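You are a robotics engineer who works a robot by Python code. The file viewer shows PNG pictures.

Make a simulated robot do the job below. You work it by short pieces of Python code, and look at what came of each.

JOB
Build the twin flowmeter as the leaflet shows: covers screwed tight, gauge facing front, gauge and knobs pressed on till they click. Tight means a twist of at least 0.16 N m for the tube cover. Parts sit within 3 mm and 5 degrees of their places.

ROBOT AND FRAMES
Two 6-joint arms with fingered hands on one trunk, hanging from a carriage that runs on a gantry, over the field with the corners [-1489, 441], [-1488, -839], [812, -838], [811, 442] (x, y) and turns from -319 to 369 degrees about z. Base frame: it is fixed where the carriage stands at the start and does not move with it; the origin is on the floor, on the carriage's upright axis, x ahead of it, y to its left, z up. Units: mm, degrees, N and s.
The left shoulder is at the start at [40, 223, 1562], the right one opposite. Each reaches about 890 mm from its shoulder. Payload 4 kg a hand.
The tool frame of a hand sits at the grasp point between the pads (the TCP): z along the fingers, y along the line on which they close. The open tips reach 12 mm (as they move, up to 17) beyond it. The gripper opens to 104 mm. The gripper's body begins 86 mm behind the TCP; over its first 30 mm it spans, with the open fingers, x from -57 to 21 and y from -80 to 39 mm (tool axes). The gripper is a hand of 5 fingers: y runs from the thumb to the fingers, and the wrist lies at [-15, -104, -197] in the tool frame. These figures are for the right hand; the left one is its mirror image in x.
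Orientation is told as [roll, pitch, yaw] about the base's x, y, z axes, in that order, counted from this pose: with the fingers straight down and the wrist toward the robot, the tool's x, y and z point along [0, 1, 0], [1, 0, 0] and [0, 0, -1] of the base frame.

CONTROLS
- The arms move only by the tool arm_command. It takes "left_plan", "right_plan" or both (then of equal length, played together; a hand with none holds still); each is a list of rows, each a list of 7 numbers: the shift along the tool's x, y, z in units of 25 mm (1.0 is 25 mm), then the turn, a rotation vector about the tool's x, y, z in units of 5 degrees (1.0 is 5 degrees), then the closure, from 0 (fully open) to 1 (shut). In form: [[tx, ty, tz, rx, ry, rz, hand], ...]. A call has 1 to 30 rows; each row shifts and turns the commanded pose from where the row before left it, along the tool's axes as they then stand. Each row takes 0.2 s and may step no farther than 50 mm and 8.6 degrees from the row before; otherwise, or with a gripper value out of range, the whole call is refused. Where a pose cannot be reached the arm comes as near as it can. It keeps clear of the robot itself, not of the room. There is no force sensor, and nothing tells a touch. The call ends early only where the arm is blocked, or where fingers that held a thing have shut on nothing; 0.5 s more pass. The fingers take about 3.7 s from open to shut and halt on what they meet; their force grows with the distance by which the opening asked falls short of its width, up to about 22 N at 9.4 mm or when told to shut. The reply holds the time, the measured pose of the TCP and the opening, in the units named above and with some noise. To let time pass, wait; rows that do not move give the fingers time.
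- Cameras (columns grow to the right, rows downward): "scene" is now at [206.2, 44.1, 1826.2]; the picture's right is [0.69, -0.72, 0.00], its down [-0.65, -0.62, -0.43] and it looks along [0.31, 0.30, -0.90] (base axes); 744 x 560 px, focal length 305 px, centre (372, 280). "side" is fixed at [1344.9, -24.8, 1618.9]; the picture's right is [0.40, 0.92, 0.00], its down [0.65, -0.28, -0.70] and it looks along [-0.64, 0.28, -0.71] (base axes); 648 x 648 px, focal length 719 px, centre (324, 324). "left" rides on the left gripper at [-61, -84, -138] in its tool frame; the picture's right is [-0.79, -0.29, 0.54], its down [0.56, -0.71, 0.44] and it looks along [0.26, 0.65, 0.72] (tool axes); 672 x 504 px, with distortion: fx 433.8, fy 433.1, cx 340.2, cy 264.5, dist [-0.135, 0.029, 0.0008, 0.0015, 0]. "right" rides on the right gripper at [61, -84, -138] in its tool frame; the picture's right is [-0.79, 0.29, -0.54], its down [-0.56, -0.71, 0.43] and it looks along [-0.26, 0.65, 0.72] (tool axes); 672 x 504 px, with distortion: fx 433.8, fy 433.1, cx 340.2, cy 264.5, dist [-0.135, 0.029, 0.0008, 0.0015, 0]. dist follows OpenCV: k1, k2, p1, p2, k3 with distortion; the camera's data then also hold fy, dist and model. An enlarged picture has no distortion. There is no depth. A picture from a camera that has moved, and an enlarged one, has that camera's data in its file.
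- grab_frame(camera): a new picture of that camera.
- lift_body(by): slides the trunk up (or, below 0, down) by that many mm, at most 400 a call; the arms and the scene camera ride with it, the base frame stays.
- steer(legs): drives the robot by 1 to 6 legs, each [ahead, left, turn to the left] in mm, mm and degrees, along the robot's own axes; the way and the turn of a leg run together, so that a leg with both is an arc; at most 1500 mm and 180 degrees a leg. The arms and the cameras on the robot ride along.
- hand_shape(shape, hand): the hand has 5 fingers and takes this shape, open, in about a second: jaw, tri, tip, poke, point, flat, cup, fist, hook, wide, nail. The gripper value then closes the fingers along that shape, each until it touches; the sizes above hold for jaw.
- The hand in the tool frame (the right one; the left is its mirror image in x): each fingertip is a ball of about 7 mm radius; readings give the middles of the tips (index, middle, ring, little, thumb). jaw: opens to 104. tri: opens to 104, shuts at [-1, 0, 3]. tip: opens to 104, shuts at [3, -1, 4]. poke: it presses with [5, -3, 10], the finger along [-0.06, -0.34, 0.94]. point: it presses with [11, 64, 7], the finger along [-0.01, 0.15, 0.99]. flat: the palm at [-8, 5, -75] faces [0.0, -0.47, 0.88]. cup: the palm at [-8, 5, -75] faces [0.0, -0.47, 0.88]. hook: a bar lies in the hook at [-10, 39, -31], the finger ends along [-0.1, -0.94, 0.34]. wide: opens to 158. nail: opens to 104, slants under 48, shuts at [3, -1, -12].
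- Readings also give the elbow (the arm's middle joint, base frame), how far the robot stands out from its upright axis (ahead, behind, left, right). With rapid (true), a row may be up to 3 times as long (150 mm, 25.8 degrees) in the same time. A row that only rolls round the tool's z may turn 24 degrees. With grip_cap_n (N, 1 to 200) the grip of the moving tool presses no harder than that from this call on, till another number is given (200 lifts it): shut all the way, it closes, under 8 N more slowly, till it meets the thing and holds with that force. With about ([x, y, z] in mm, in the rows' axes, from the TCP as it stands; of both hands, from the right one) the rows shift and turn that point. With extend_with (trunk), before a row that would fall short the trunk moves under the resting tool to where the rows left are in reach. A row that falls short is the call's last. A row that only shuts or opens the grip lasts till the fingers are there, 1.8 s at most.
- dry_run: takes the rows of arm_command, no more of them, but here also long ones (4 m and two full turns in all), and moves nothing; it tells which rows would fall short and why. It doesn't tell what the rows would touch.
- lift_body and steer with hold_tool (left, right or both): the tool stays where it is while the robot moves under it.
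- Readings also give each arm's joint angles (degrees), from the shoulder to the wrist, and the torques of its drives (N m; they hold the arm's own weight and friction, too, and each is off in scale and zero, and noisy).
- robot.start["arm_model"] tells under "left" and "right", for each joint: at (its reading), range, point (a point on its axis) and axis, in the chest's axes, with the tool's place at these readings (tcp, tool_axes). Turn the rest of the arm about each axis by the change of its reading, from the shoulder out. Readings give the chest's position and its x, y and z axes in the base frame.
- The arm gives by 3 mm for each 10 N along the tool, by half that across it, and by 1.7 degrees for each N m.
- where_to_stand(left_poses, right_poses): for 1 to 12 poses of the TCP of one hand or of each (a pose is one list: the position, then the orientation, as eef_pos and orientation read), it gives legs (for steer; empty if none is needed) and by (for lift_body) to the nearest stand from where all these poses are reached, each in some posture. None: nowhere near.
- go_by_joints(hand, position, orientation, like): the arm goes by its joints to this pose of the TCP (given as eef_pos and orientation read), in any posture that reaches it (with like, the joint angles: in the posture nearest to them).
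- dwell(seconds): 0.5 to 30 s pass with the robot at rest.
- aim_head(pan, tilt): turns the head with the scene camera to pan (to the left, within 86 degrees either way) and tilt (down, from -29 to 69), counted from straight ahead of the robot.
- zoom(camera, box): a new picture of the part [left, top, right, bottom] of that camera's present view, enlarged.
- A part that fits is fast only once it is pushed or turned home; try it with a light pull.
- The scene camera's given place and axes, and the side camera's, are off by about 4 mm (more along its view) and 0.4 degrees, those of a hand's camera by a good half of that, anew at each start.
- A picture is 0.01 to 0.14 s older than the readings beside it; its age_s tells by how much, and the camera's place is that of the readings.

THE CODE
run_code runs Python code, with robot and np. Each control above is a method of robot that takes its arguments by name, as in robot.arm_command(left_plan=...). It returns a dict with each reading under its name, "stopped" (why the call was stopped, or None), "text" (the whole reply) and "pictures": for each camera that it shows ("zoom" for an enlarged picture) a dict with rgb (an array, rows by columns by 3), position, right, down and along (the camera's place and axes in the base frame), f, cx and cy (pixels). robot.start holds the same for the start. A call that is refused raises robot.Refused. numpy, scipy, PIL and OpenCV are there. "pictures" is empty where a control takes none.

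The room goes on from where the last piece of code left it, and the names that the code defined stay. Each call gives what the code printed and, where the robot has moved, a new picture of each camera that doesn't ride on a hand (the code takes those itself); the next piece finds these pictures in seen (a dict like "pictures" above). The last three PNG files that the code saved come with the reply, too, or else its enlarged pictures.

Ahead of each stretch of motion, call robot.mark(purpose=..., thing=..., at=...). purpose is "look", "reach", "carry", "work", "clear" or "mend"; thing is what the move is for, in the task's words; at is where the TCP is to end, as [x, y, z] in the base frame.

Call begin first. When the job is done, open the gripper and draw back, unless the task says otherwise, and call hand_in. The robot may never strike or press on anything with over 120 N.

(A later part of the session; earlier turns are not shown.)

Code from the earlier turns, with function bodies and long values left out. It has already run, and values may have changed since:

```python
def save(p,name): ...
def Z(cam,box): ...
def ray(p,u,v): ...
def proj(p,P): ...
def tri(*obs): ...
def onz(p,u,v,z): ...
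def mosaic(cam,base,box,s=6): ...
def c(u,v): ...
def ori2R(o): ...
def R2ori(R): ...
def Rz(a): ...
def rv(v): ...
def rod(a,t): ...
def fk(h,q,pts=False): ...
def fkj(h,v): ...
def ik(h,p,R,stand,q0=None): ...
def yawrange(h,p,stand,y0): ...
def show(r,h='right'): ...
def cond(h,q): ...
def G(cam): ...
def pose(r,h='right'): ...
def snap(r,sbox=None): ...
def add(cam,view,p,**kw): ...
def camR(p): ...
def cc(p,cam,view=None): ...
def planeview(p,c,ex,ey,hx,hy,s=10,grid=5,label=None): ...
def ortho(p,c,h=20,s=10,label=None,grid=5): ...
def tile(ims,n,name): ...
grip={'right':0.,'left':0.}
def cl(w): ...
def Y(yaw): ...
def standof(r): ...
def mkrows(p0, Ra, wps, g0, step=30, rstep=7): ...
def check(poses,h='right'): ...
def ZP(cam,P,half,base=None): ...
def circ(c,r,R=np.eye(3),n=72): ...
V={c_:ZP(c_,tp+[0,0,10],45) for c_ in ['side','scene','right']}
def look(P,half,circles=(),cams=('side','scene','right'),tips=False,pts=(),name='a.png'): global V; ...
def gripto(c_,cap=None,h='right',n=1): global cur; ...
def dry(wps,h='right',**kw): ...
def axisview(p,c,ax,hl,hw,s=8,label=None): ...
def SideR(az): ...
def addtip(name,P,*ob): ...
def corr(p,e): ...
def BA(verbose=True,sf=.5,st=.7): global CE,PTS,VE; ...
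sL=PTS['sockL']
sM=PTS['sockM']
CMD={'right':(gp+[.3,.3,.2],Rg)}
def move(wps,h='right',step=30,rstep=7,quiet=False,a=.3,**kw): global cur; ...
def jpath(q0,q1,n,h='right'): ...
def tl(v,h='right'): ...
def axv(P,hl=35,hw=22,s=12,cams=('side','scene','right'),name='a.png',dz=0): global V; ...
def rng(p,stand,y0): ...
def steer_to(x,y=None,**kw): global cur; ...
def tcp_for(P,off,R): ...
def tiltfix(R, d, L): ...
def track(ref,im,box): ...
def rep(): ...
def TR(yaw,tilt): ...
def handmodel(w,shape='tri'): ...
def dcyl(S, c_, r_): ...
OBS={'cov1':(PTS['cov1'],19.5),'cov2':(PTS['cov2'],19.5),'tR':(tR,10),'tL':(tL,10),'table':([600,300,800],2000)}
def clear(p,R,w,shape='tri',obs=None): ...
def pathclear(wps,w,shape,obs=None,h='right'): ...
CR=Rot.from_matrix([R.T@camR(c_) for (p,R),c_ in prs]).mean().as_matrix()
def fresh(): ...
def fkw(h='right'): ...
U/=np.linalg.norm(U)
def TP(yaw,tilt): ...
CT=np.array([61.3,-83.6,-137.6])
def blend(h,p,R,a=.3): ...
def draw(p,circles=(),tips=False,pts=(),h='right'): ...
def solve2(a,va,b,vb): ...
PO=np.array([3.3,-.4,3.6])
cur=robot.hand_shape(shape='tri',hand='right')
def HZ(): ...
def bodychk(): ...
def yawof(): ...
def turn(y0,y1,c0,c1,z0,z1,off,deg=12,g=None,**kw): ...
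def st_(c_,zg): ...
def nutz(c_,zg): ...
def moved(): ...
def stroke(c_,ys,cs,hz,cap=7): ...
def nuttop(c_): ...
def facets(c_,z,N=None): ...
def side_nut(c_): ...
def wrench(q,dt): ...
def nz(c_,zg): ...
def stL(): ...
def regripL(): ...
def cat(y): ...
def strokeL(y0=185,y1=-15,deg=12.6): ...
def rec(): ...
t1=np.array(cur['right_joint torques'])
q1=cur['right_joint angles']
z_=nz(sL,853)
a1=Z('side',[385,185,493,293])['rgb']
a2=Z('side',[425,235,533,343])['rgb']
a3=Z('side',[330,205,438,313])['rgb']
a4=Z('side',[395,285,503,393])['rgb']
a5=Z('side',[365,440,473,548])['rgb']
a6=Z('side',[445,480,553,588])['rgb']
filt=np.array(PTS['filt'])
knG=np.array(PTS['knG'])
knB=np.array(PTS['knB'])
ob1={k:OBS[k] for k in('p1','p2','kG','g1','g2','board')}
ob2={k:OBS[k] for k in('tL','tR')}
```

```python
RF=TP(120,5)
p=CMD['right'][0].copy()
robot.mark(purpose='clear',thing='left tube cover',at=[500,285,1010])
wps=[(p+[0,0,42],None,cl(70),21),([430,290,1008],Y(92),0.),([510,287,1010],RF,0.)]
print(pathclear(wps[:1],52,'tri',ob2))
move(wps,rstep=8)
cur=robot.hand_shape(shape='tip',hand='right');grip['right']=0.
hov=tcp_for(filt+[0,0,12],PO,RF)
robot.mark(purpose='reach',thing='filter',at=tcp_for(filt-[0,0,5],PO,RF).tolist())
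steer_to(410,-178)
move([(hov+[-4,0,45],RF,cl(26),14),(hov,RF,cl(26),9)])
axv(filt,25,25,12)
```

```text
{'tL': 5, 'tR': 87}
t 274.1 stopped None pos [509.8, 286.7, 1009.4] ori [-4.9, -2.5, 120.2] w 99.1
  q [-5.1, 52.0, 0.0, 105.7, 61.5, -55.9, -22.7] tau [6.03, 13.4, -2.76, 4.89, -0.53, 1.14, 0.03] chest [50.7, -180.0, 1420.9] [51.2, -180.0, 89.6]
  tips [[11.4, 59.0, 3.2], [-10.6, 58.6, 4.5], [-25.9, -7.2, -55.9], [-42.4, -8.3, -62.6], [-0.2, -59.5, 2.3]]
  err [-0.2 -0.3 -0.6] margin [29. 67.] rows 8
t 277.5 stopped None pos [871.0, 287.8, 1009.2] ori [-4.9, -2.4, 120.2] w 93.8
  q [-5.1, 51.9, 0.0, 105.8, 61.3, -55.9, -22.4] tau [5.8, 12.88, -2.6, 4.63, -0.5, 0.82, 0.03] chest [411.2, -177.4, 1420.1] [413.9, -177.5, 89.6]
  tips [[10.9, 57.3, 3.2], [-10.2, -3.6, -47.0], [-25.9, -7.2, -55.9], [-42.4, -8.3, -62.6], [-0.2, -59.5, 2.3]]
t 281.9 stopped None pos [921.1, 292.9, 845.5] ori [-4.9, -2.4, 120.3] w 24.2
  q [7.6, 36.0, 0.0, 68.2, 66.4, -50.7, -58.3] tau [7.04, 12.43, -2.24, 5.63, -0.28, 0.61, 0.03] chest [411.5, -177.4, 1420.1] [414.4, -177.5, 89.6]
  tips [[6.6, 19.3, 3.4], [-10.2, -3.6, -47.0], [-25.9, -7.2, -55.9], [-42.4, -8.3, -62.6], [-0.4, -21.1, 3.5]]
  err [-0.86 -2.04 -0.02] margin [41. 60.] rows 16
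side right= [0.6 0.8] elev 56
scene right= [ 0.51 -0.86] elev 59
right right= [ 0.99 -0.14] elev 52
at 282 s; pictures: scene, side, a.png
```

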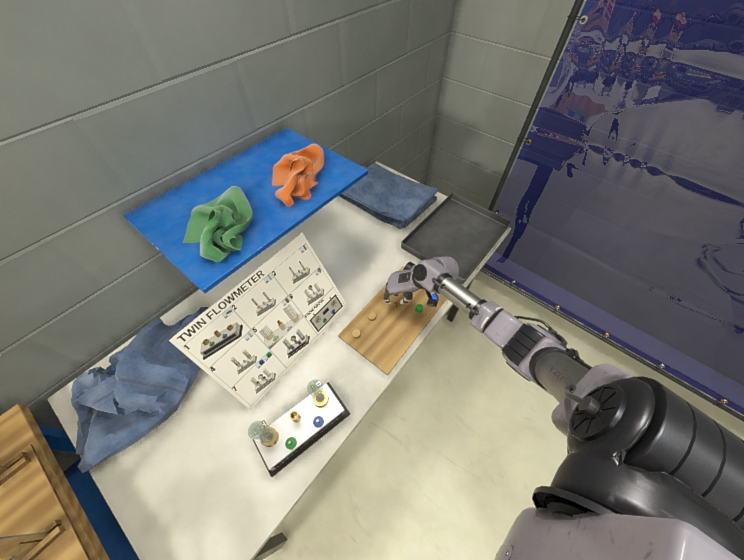

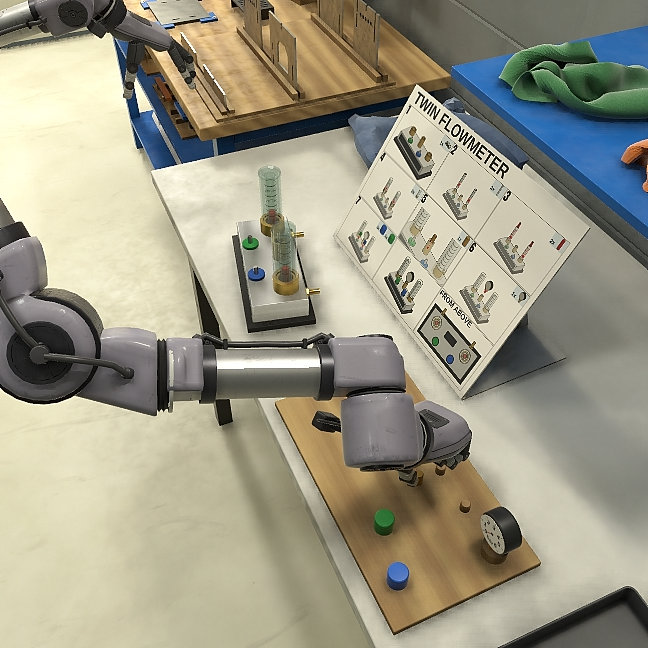

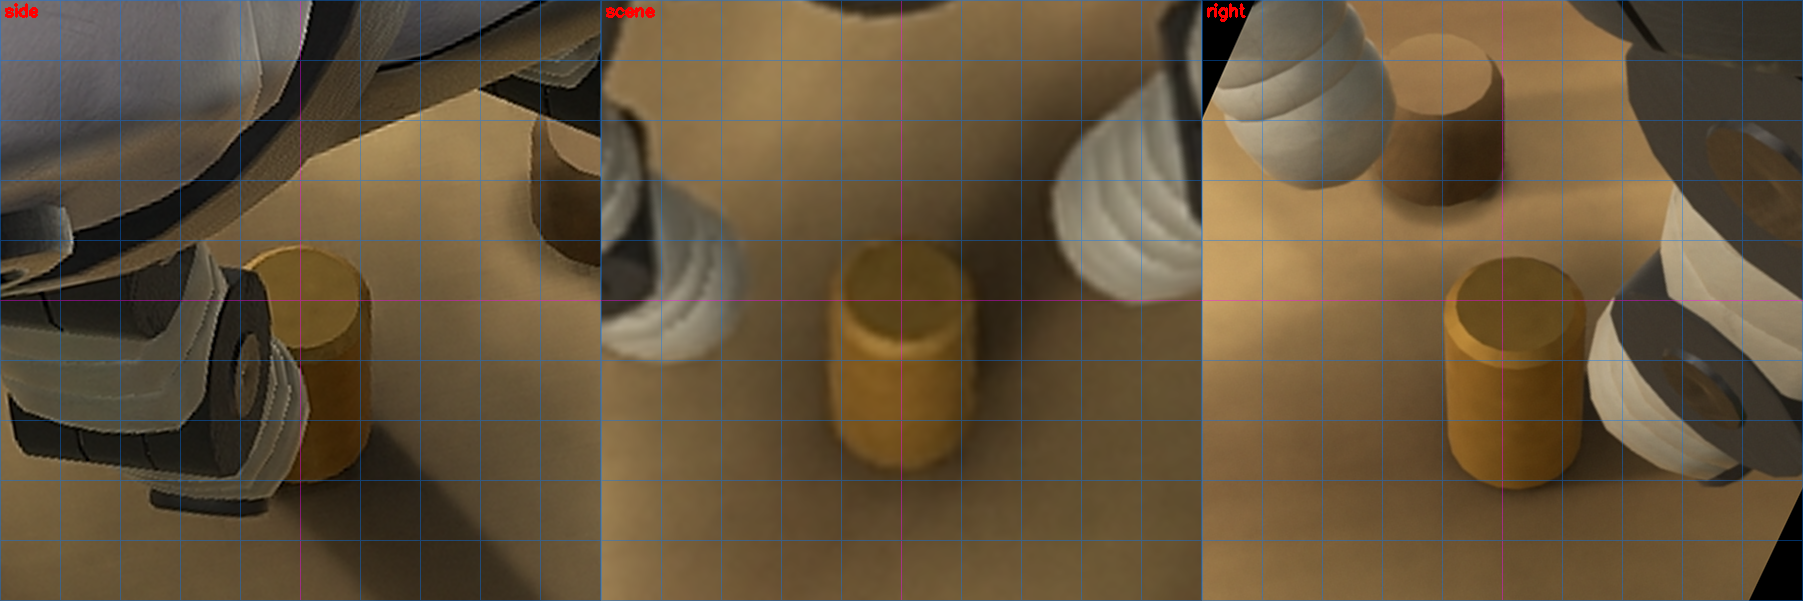

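```python
def gridpt(v,c_,a,b,z):
    d=c_-v['position'];ex=np.cross(d,[0,0,1]);ex/=np.linalg.norm(ex);ey=np.cross(ex,d/np.linalg.norm(d))
    r=c_+a*ex+b*ey-v['position'];return v['position']+r*(z-v['position'][2])/r[2]
def toolof(v):
    c_=v['raw'];R=camR(c_)@CR.T;return c_['position']-R@CT,R
Pm=gridpt(V['right'],filt,1.1,-.4,filt[2]);pt,Rt=toolof(V['right'])
print(Pm,pt,CMD['right'][0],'pinch->filter',Pm-(pt+Rt@PO))
print([np.round(fresh()[0],1).tolist() for i in range(4)])
look(filt+[0,0,8],35,tips=True)
```

```text
[920.51 292.59 829.64] [921.7  294.25 843.84] [921.82 294.59 845.19] pinch->filter [  1.27   0.06 -10.32]
[[921.7, 294.2, 843.8], [921.7, 294.2, 843.8], [921.7, 294.2, 843.8], [921.7, 294.2, 843.8]]
at 282 s; pictures: a.png
```

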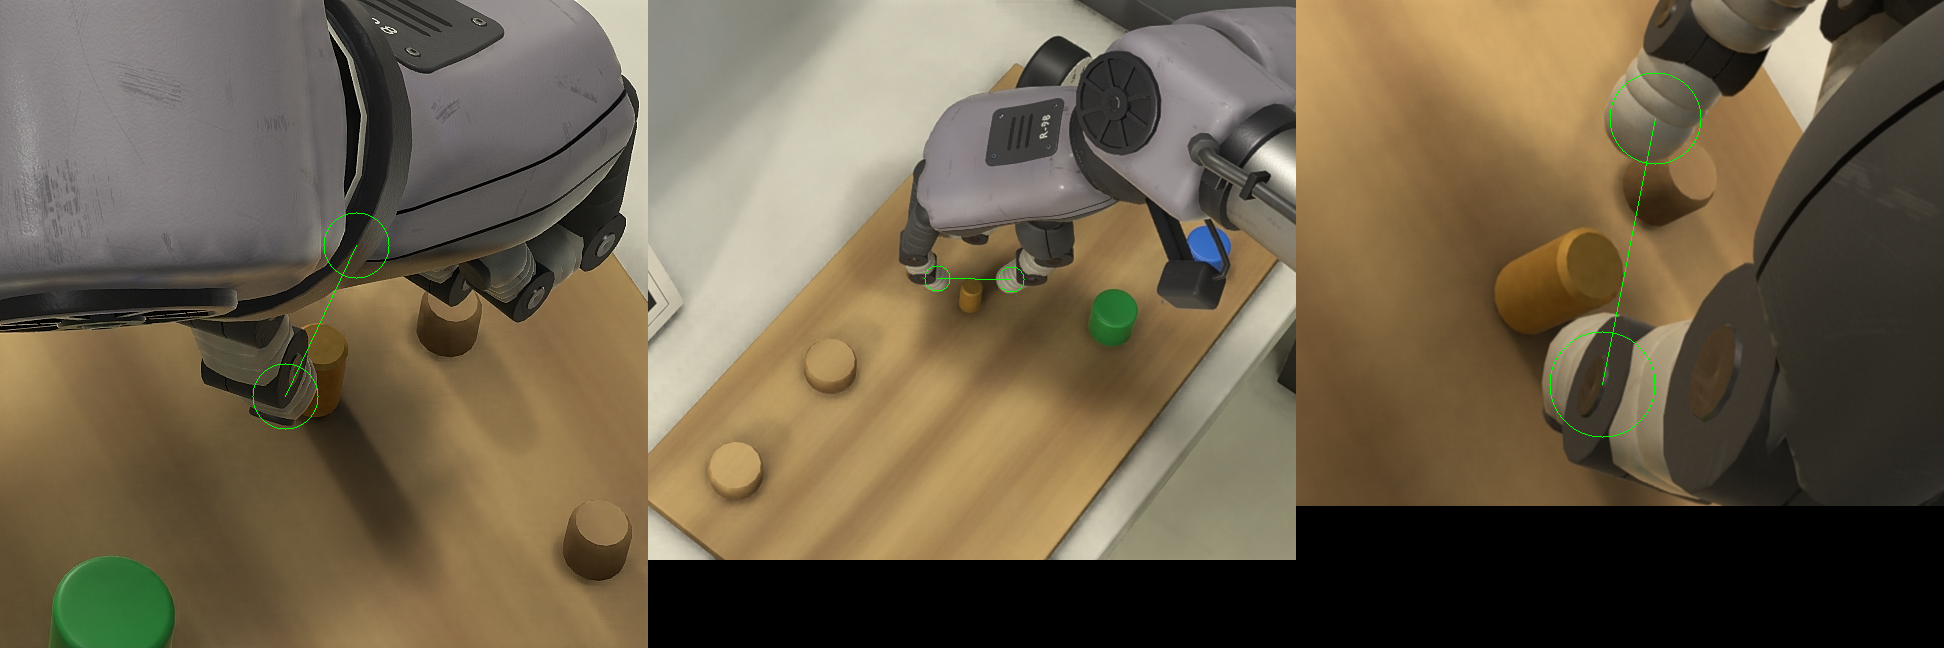

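```python
move([(CMD['right'][0]+[1.1,.4,-16.3],RF,cl(21),6)],a=0)
axv(filt-[0,0,5],25,25,12)
pt,Rt=toolof(V['right']);print('pinch',pt+Rt@PO,'by reading',pose(cur,'right')[0]+RF@PO,filt)
look(filt,30,tips=True,name='b.png')
```

```text
t 282.7 stopped None pos [921.4, 293.9, 829.1] ori [-4.8, -2.4, 120.1] w 20.5
  q [9.8, 34.6, 0.0, 63.2, 67.4, -49.9, -62.5] tau [7.66, 12.3, -2.48, 6.25, -0.24, 0.59, 0.08] chest [411.5, -177.4, 1420.1] [414.4, -177.5, 89.6]
  tips [[7.1, 16.4, 3.7], [-10.2, -3.6, -47.0], [-25.9, -7.2, -55.9], [-41.5, -10.0, -62.6], [-0.6, -17.8, 3.0]]
  err [-1.52 -1.09  0.21] margin [58. 56.] rows 3
side right= [0.6 0.8] elev 57
scene right= [ 0.51 -0.86] elev 59
right right= [ 0.99 -0.13] elev 50
pinch [919.9  292.67 825.19] by reading [918.93 292.21 825.22] [919.49 293.25 829.64]
at 283 s; pictures: scene, side, a.png, b.png
```

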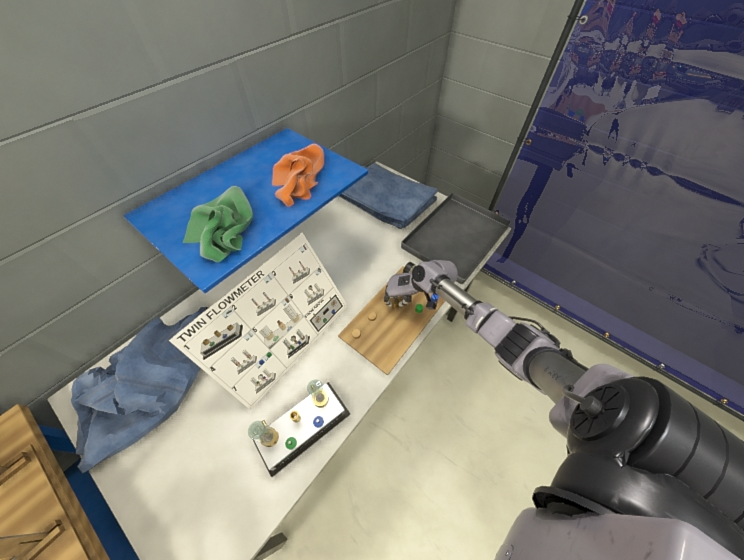

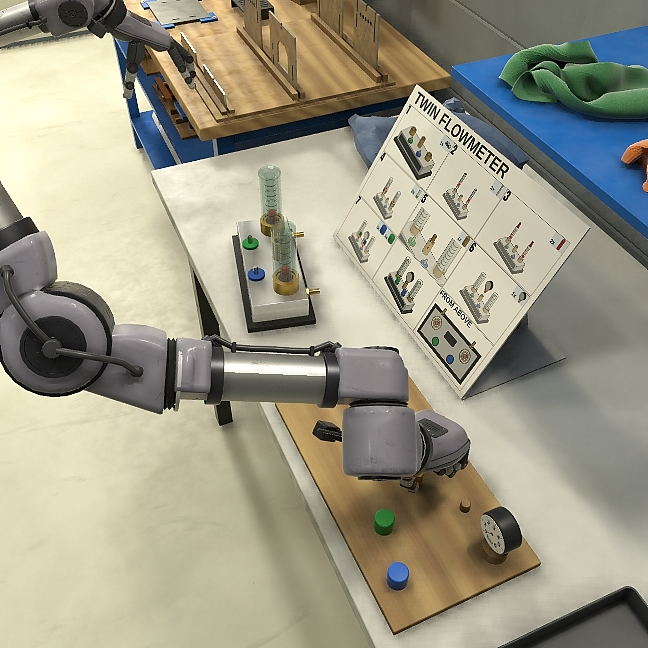

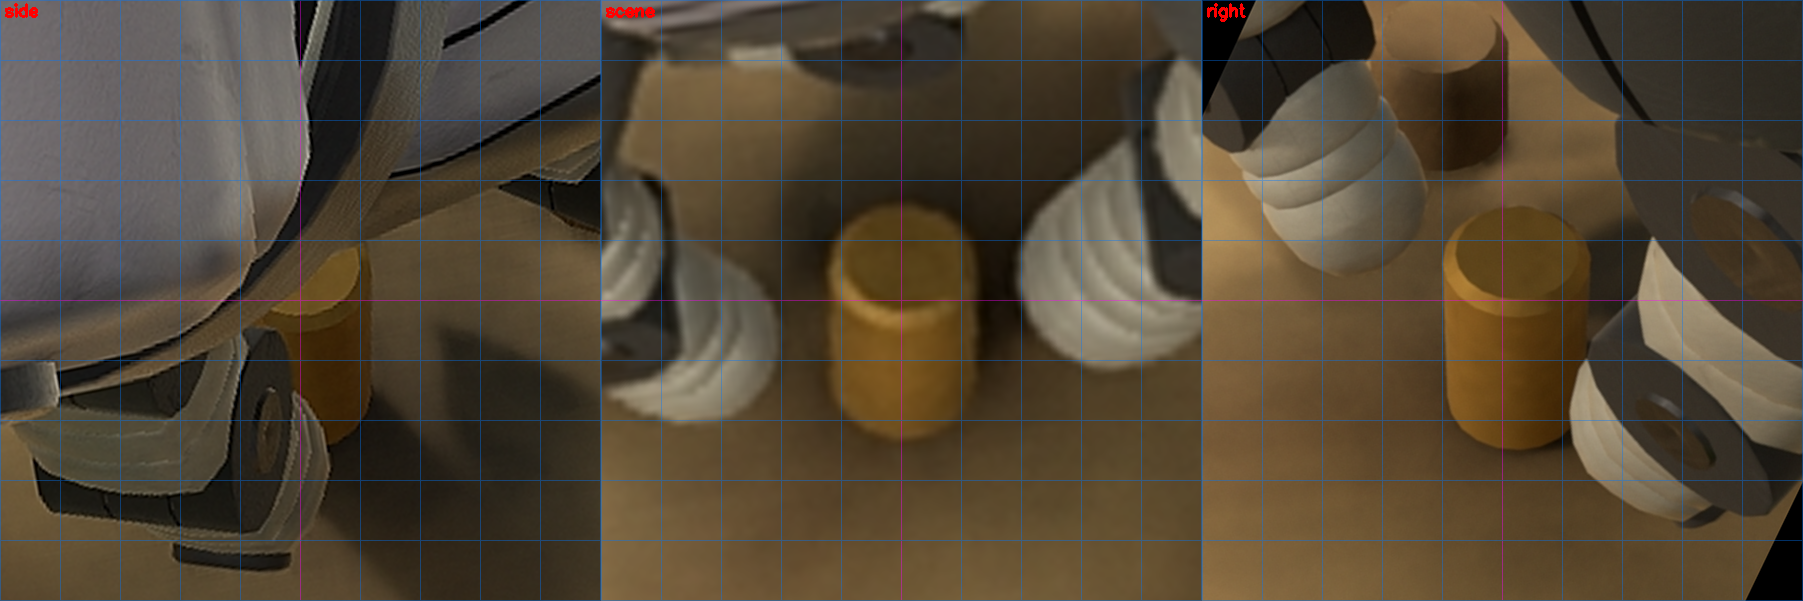

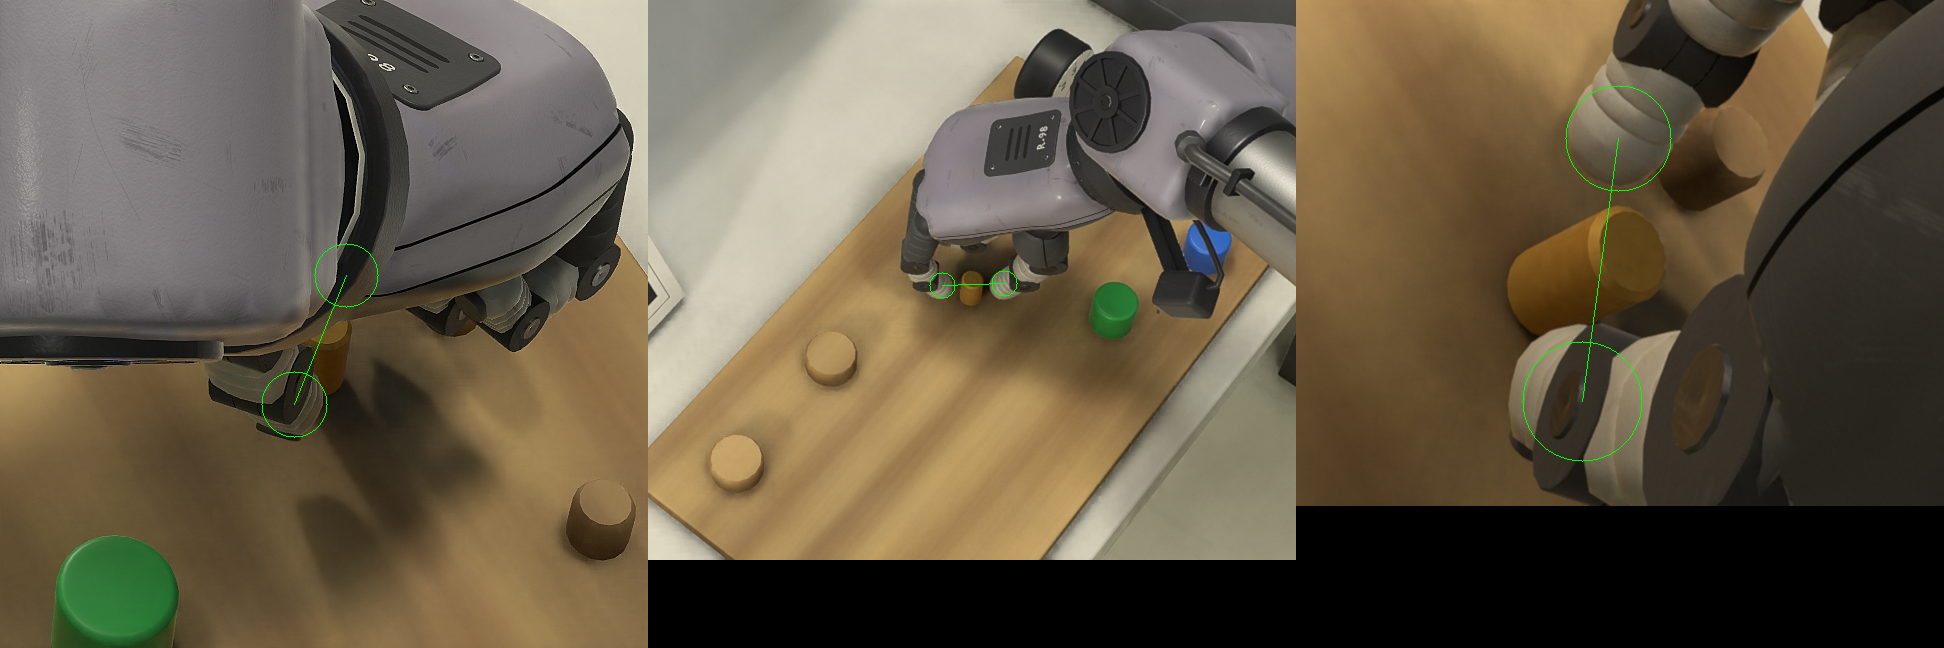

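```python
move([(CMD['right'][0]+[.9,.8,-.2],RF,cl(18),6)],a=0,quiet=True)
gripto(cl(3),4)
axv(filt-[0,0,5],25,25,12)
pt,Rt=toolof(V['right']);print('pinch',pt+Rt@PO,'by reading',pose(cur,'right')[0]+RF@PO,filt)
ref0=HZ()
```

```text
t 284.5 stopped None pos [923.8, 295.5, 829.2] ori [-4.9, -2.4, 120.2] w 10.3
  q [10.3, 34.6, 0.0, 62.5, 67.4, -50.0, -62.9] tau [7.98, 12.63, -2.94, 5.88, -0.11, 0.5, 0.07] chest [411.6, -177.4, 1420.1] [414.4, -177.5, 89.6]
  tips [[5.8, 9.4, 4.3], [-10.0, -3.6, -51.5], [-25.9, -7.7, -59.0], [-41.7, -10.0, -64.8], [-1.6, -10.9, 2.1]]
side right= [0.6 0.8] elev 57
scene right= [ 0.51 -0.86] elev 59
right right= [ 0.99 -0.12] elev 51
pinch [921.11 294.39 825.47] by reading [921.33 293.81 825.32] [919.49 293.25 829.64]
at 284 s; pictures: scene, side, a.png
```

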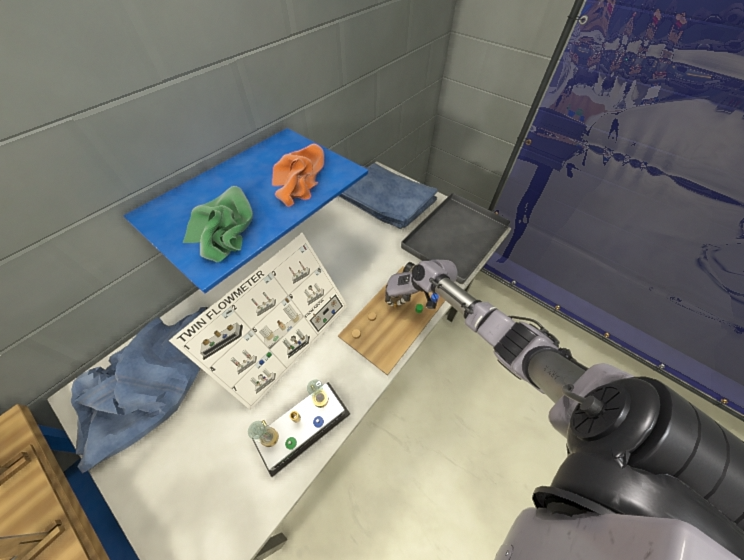

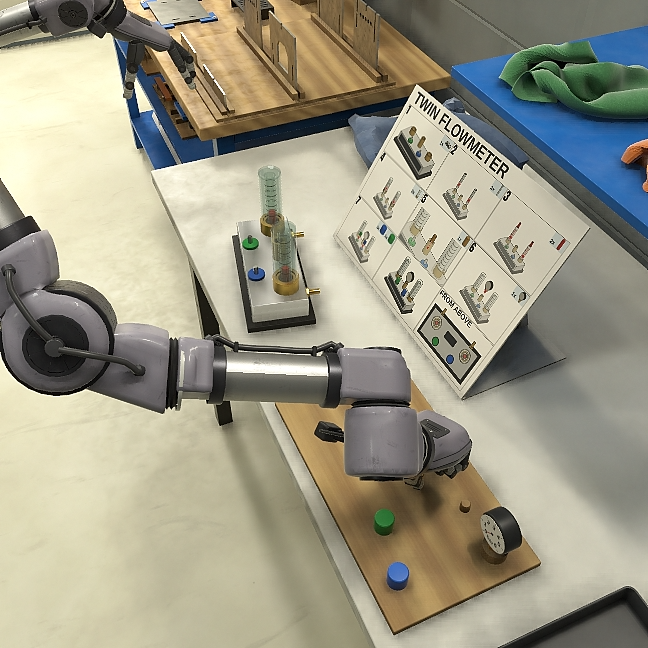

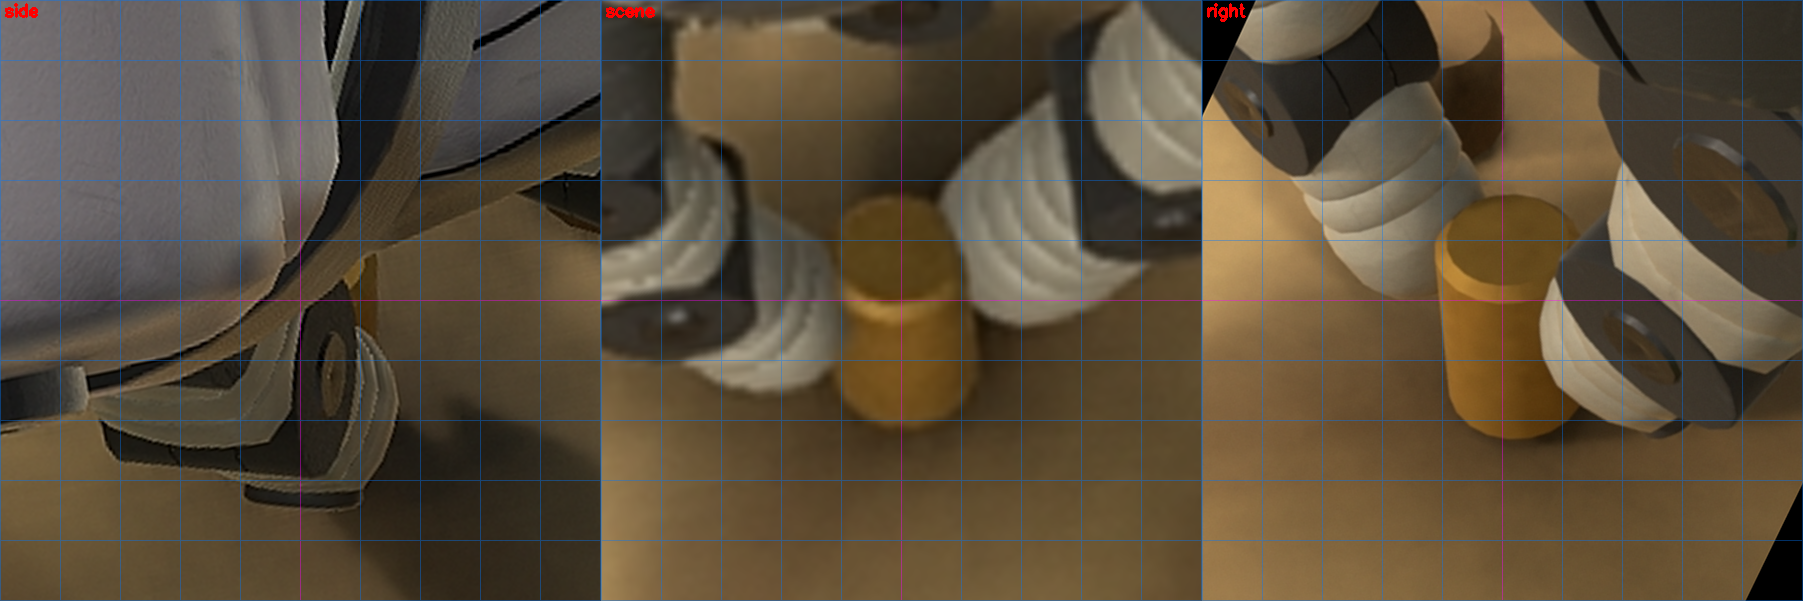

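```python
p=CMD['right'][0].copy();tgt=tcp_for(sM+[0,0,15.3+5],PO,RF)
robot.mark(purpose='carry',thing='filter',at=(tgt-[0,0,11]).tolist())
move([(p+[0,0,24],RF,None,8),(p+[-25,-2,80],RF,None,22),([790,283,985],RF,None,30),([tgt[0]+204,tgt[1]-1,1008],RF,None,28)])
assert cur['right_gripper_width']>7
steer_to(standof(cur)[0]-204)
assert cur['right_gripper_width']>7
wps=[(np.r_[tgt[:2],995],RF,None,15),(tgt+[0,0,15],RF,None,18),(tgt,RF,None,7)]
pc=pathclear(wps,11,'tip',ob2);print(pc);assert min(pc.values())>8
move(wps)
axv(sM,25,25,12,dz=5)
ref1=HZ();tile([ref0['rgb'],ref1['rgb']],2,'b.png')
```

```text
t 288.2 stopped None pos [676.0, 277.2, 1009.5] ori [-4.9, -2.4, 120.2] w 8.2
  q [-0.6, 8.9, 0.0, 122.2, 22.5, -83.2, -24.1] tau [5.88, 2.5, -2.67, 7.43, -0.27, 0.73, 0.04] chest [411.6, -177.4, 1420.2] [414.4, -177.5, 89.6]
  tips [[5.8, 9.4, 4.3], [-9.5, -3.9, -54.7], [-27.0, -5.6, -62.9], [-43.9, -8.2, -67.7], [0.9, -11.9, 2.5]]
  err [0.67 1.38 1.5 ] margin [22. 58.] rows 16
t 290.0 stopped None pos [471.5, 276.2, 1008.9] ori [-4.9, -2.5, 120.1] w 9.4
  q [-0.6, 8.9, 0.0, 122.1, 22.6, -83.2, -24.1] tau [5.91, 2.51, -2.78, 7.48, -0.45, 0.84, -0.02] chest [207.8, -178.1, 1420.1] [207.6, -179.6, 89.5]
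  tips [[5.8, 9.4, 4.3], [-9.5, -3.9, -54.7], [-27.0, -5.6, -62.9], [-43.9, -8.2, -67.7], [-0.6, -10.4, 3.1]]
{'tL': 18, 'tR': 15}
t 292.4 stopped None pos [469.9, 277.3, 910.4] ori [-4.8, -2.4, 120.1] w 9.4
  q [-3.9, 6.5, 0.0, 107.7, 22.2, -67.0, -31.6] tau [6.01, 2.28, -3.36, 7.75, -0.38, 0.87, -0.01] chest [207.4, -178.2, 1420.1] [211.2, -176.9, 89.3]
  tips [[5.8, 9.4, 4.3], [-9.5, -3.9, -54.7], [-27.0, -5.6, -62.9], [-43.9, -8.2, -67.7], [-0.6, -10.4, 3.1]]
  err [-1.43  0.48 -0.01] margin [24. 77.] rows 8
side right= [0.32 0.95] elev 38
scene right= [ 0.77 -0.64] elev 68
right right= [ 0.99 -0.15] elev 53
at 292 s; pictures: scene, side, a.png, b.png
```

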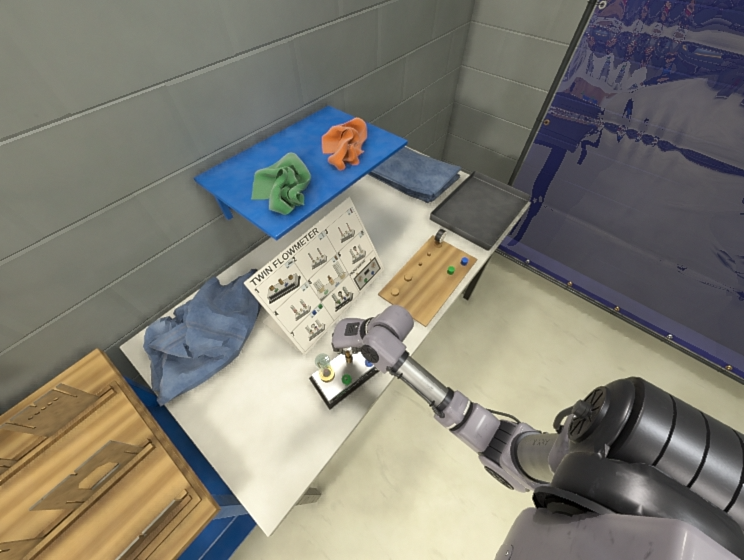

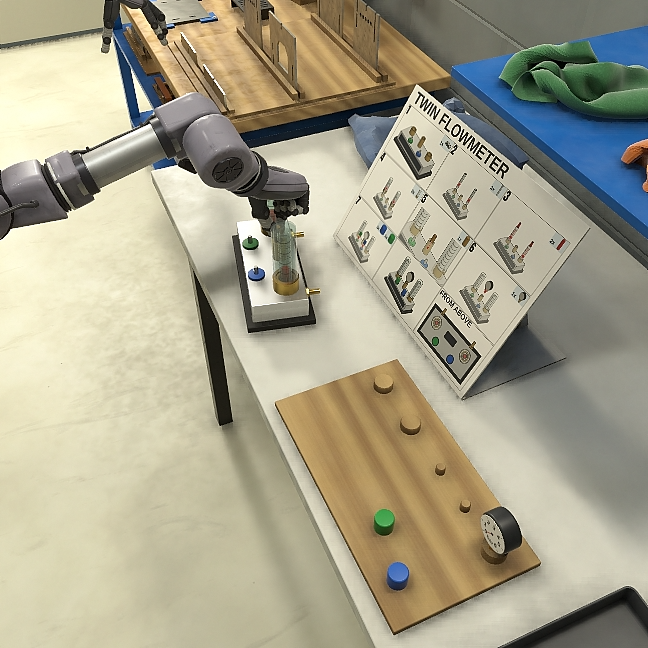

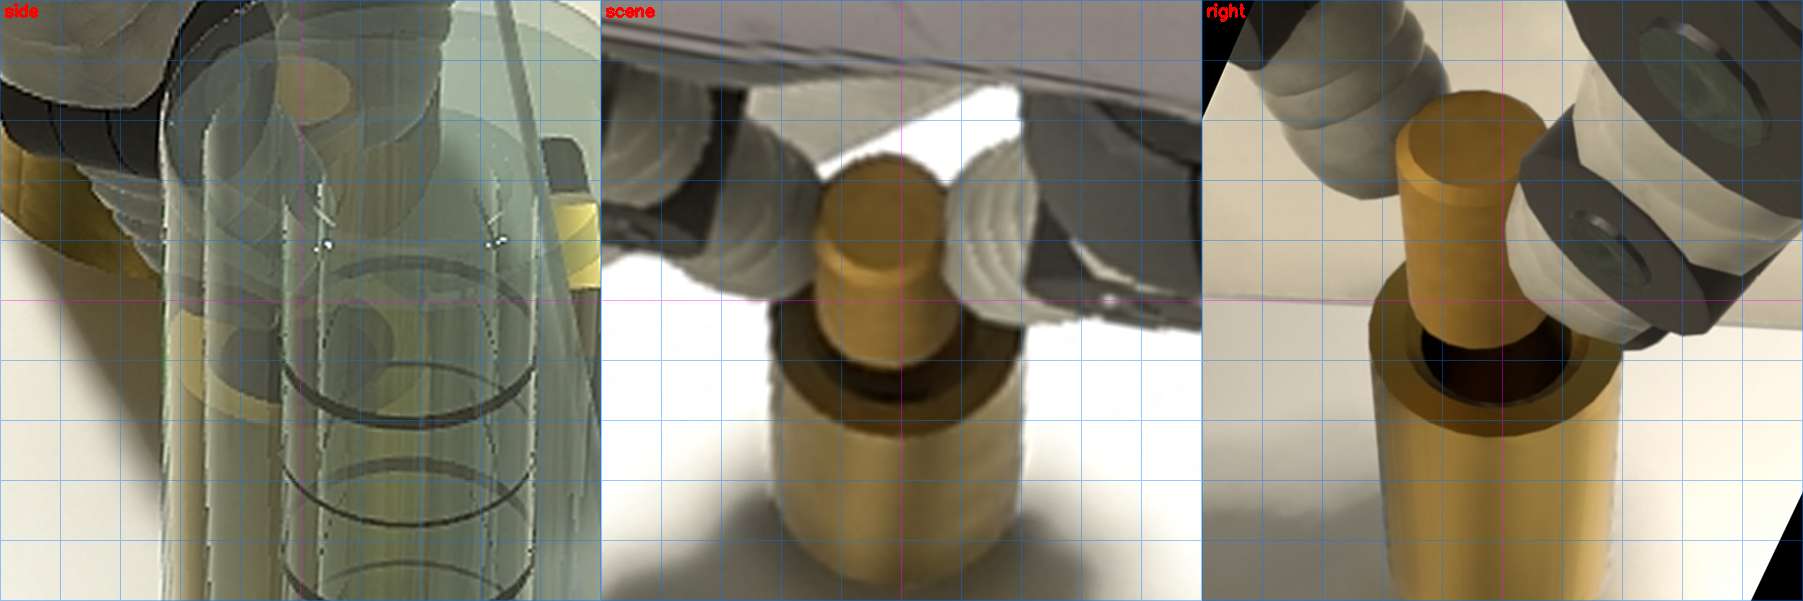

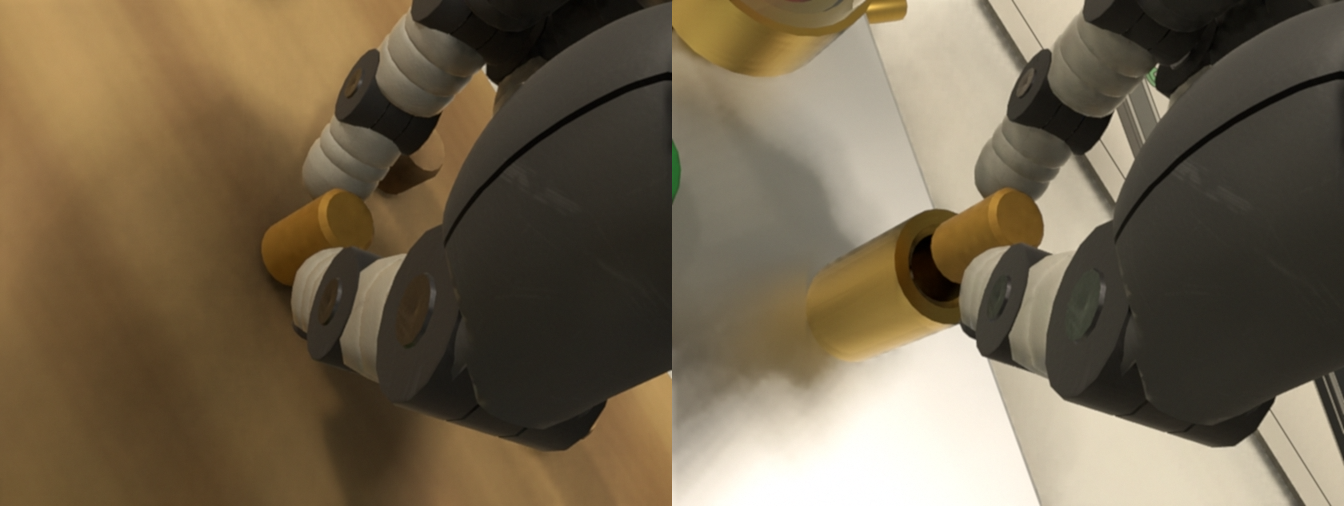

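```python
p=CMD['right'][0]+[1.55,0,0]
move([(p-[0,0,2],RF,None,3),(p-[0,0,11],RF,None,3)],a=0)
axv(sM,25,25,12,dz=5)
```

```text
t 293.5 stopped None pos [473.0, 277.4, 899.4] ori [-4.8, -2.4, 120.2] w 8.9
  q [-4.0, 6.7, 0.0, 105.7, 22.7, -65.1, -32.4] tau [5.94, 2.65, -2.47, 8.51, -0.47, 0.86, -0.01] chest [207.3, -178.2, 1420.1] [211.2, -176.9, 89.3]
  tips [[5.8, 9.4, 4.3], [-9.5, -3.9, -54.7], [-27.0, -5.6, -62.9], [-43.9, -8.2, -67.7], [-0.2, -12.0, 2.9]]
  err [0.43 0.29 0.15] margin [30. 92.] rows 4
side right= [0.32 0.95] elev 38
scene right= [ 0.77 -0.64] elev 68
right right= [ 0.99 -0.14] elev 51
at 294 s; pictures: scene, side, a.png
```

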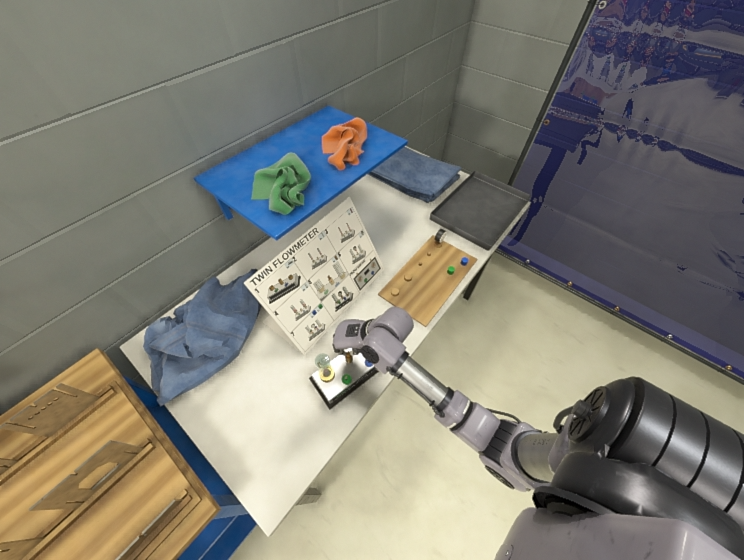

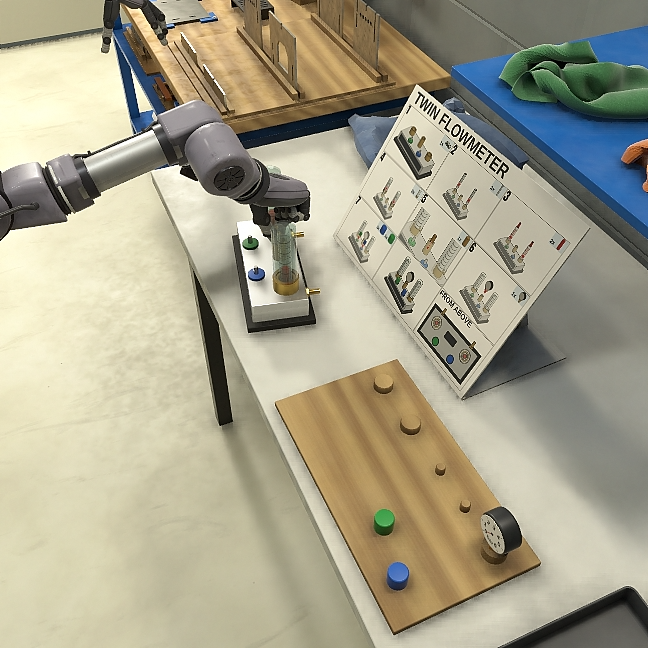

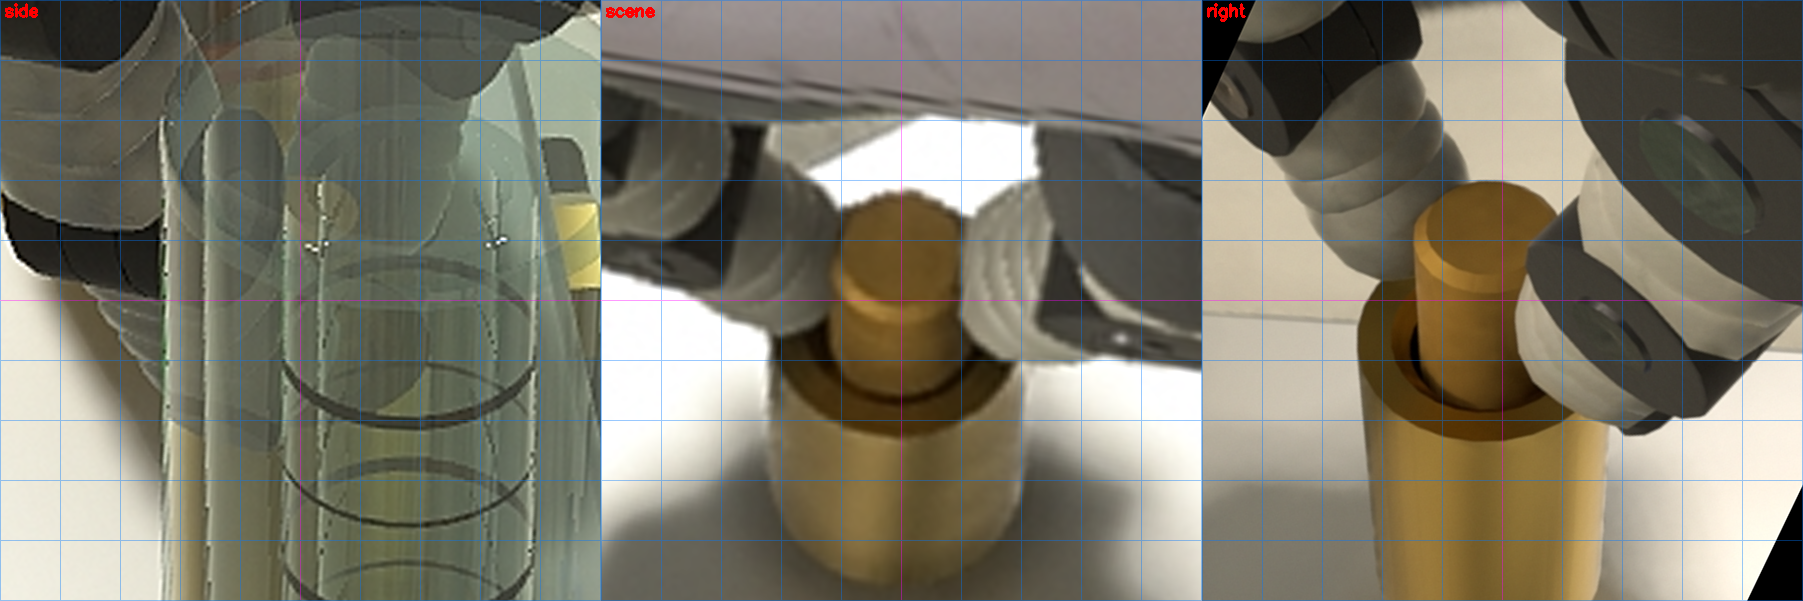

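```python
robot.mark(purpose='clear',thing='filter',at=CMD['right'][0].tolist())
gripto(cl(22))
axv(sM,25,25,12,dz=0)
```

```text
t 295.0 stopped None pos [473.2, 277.2, 899.6] ori [-4.9, -2.5, 120.2] w 21.5
  q [-4.0, 6.7, 0.0, 105.8, 22.7, -65.1, -32.3] tau [6.23, 2.77, -2.37, 7.55, -0.41, 0.79, 0.05] chest [207.4, -178.2, 1420.1] [211.2, -176.9, 89.3]
  tips [[6.9, 17.2, 3.6], [-10.1, -3.4, -47.1], [-26.0, -7.1, -56.0], [-42.4, -9.7, -63.7], [-0.4, -18.7, 2.5]]
side right= [0.32 0.95] elev 39
scene right= [ 0.77 -0.64] elev 69
right right= [ 0.99 -0.13] elev 52
at 295 s; pictures: scene, side, a.png
```

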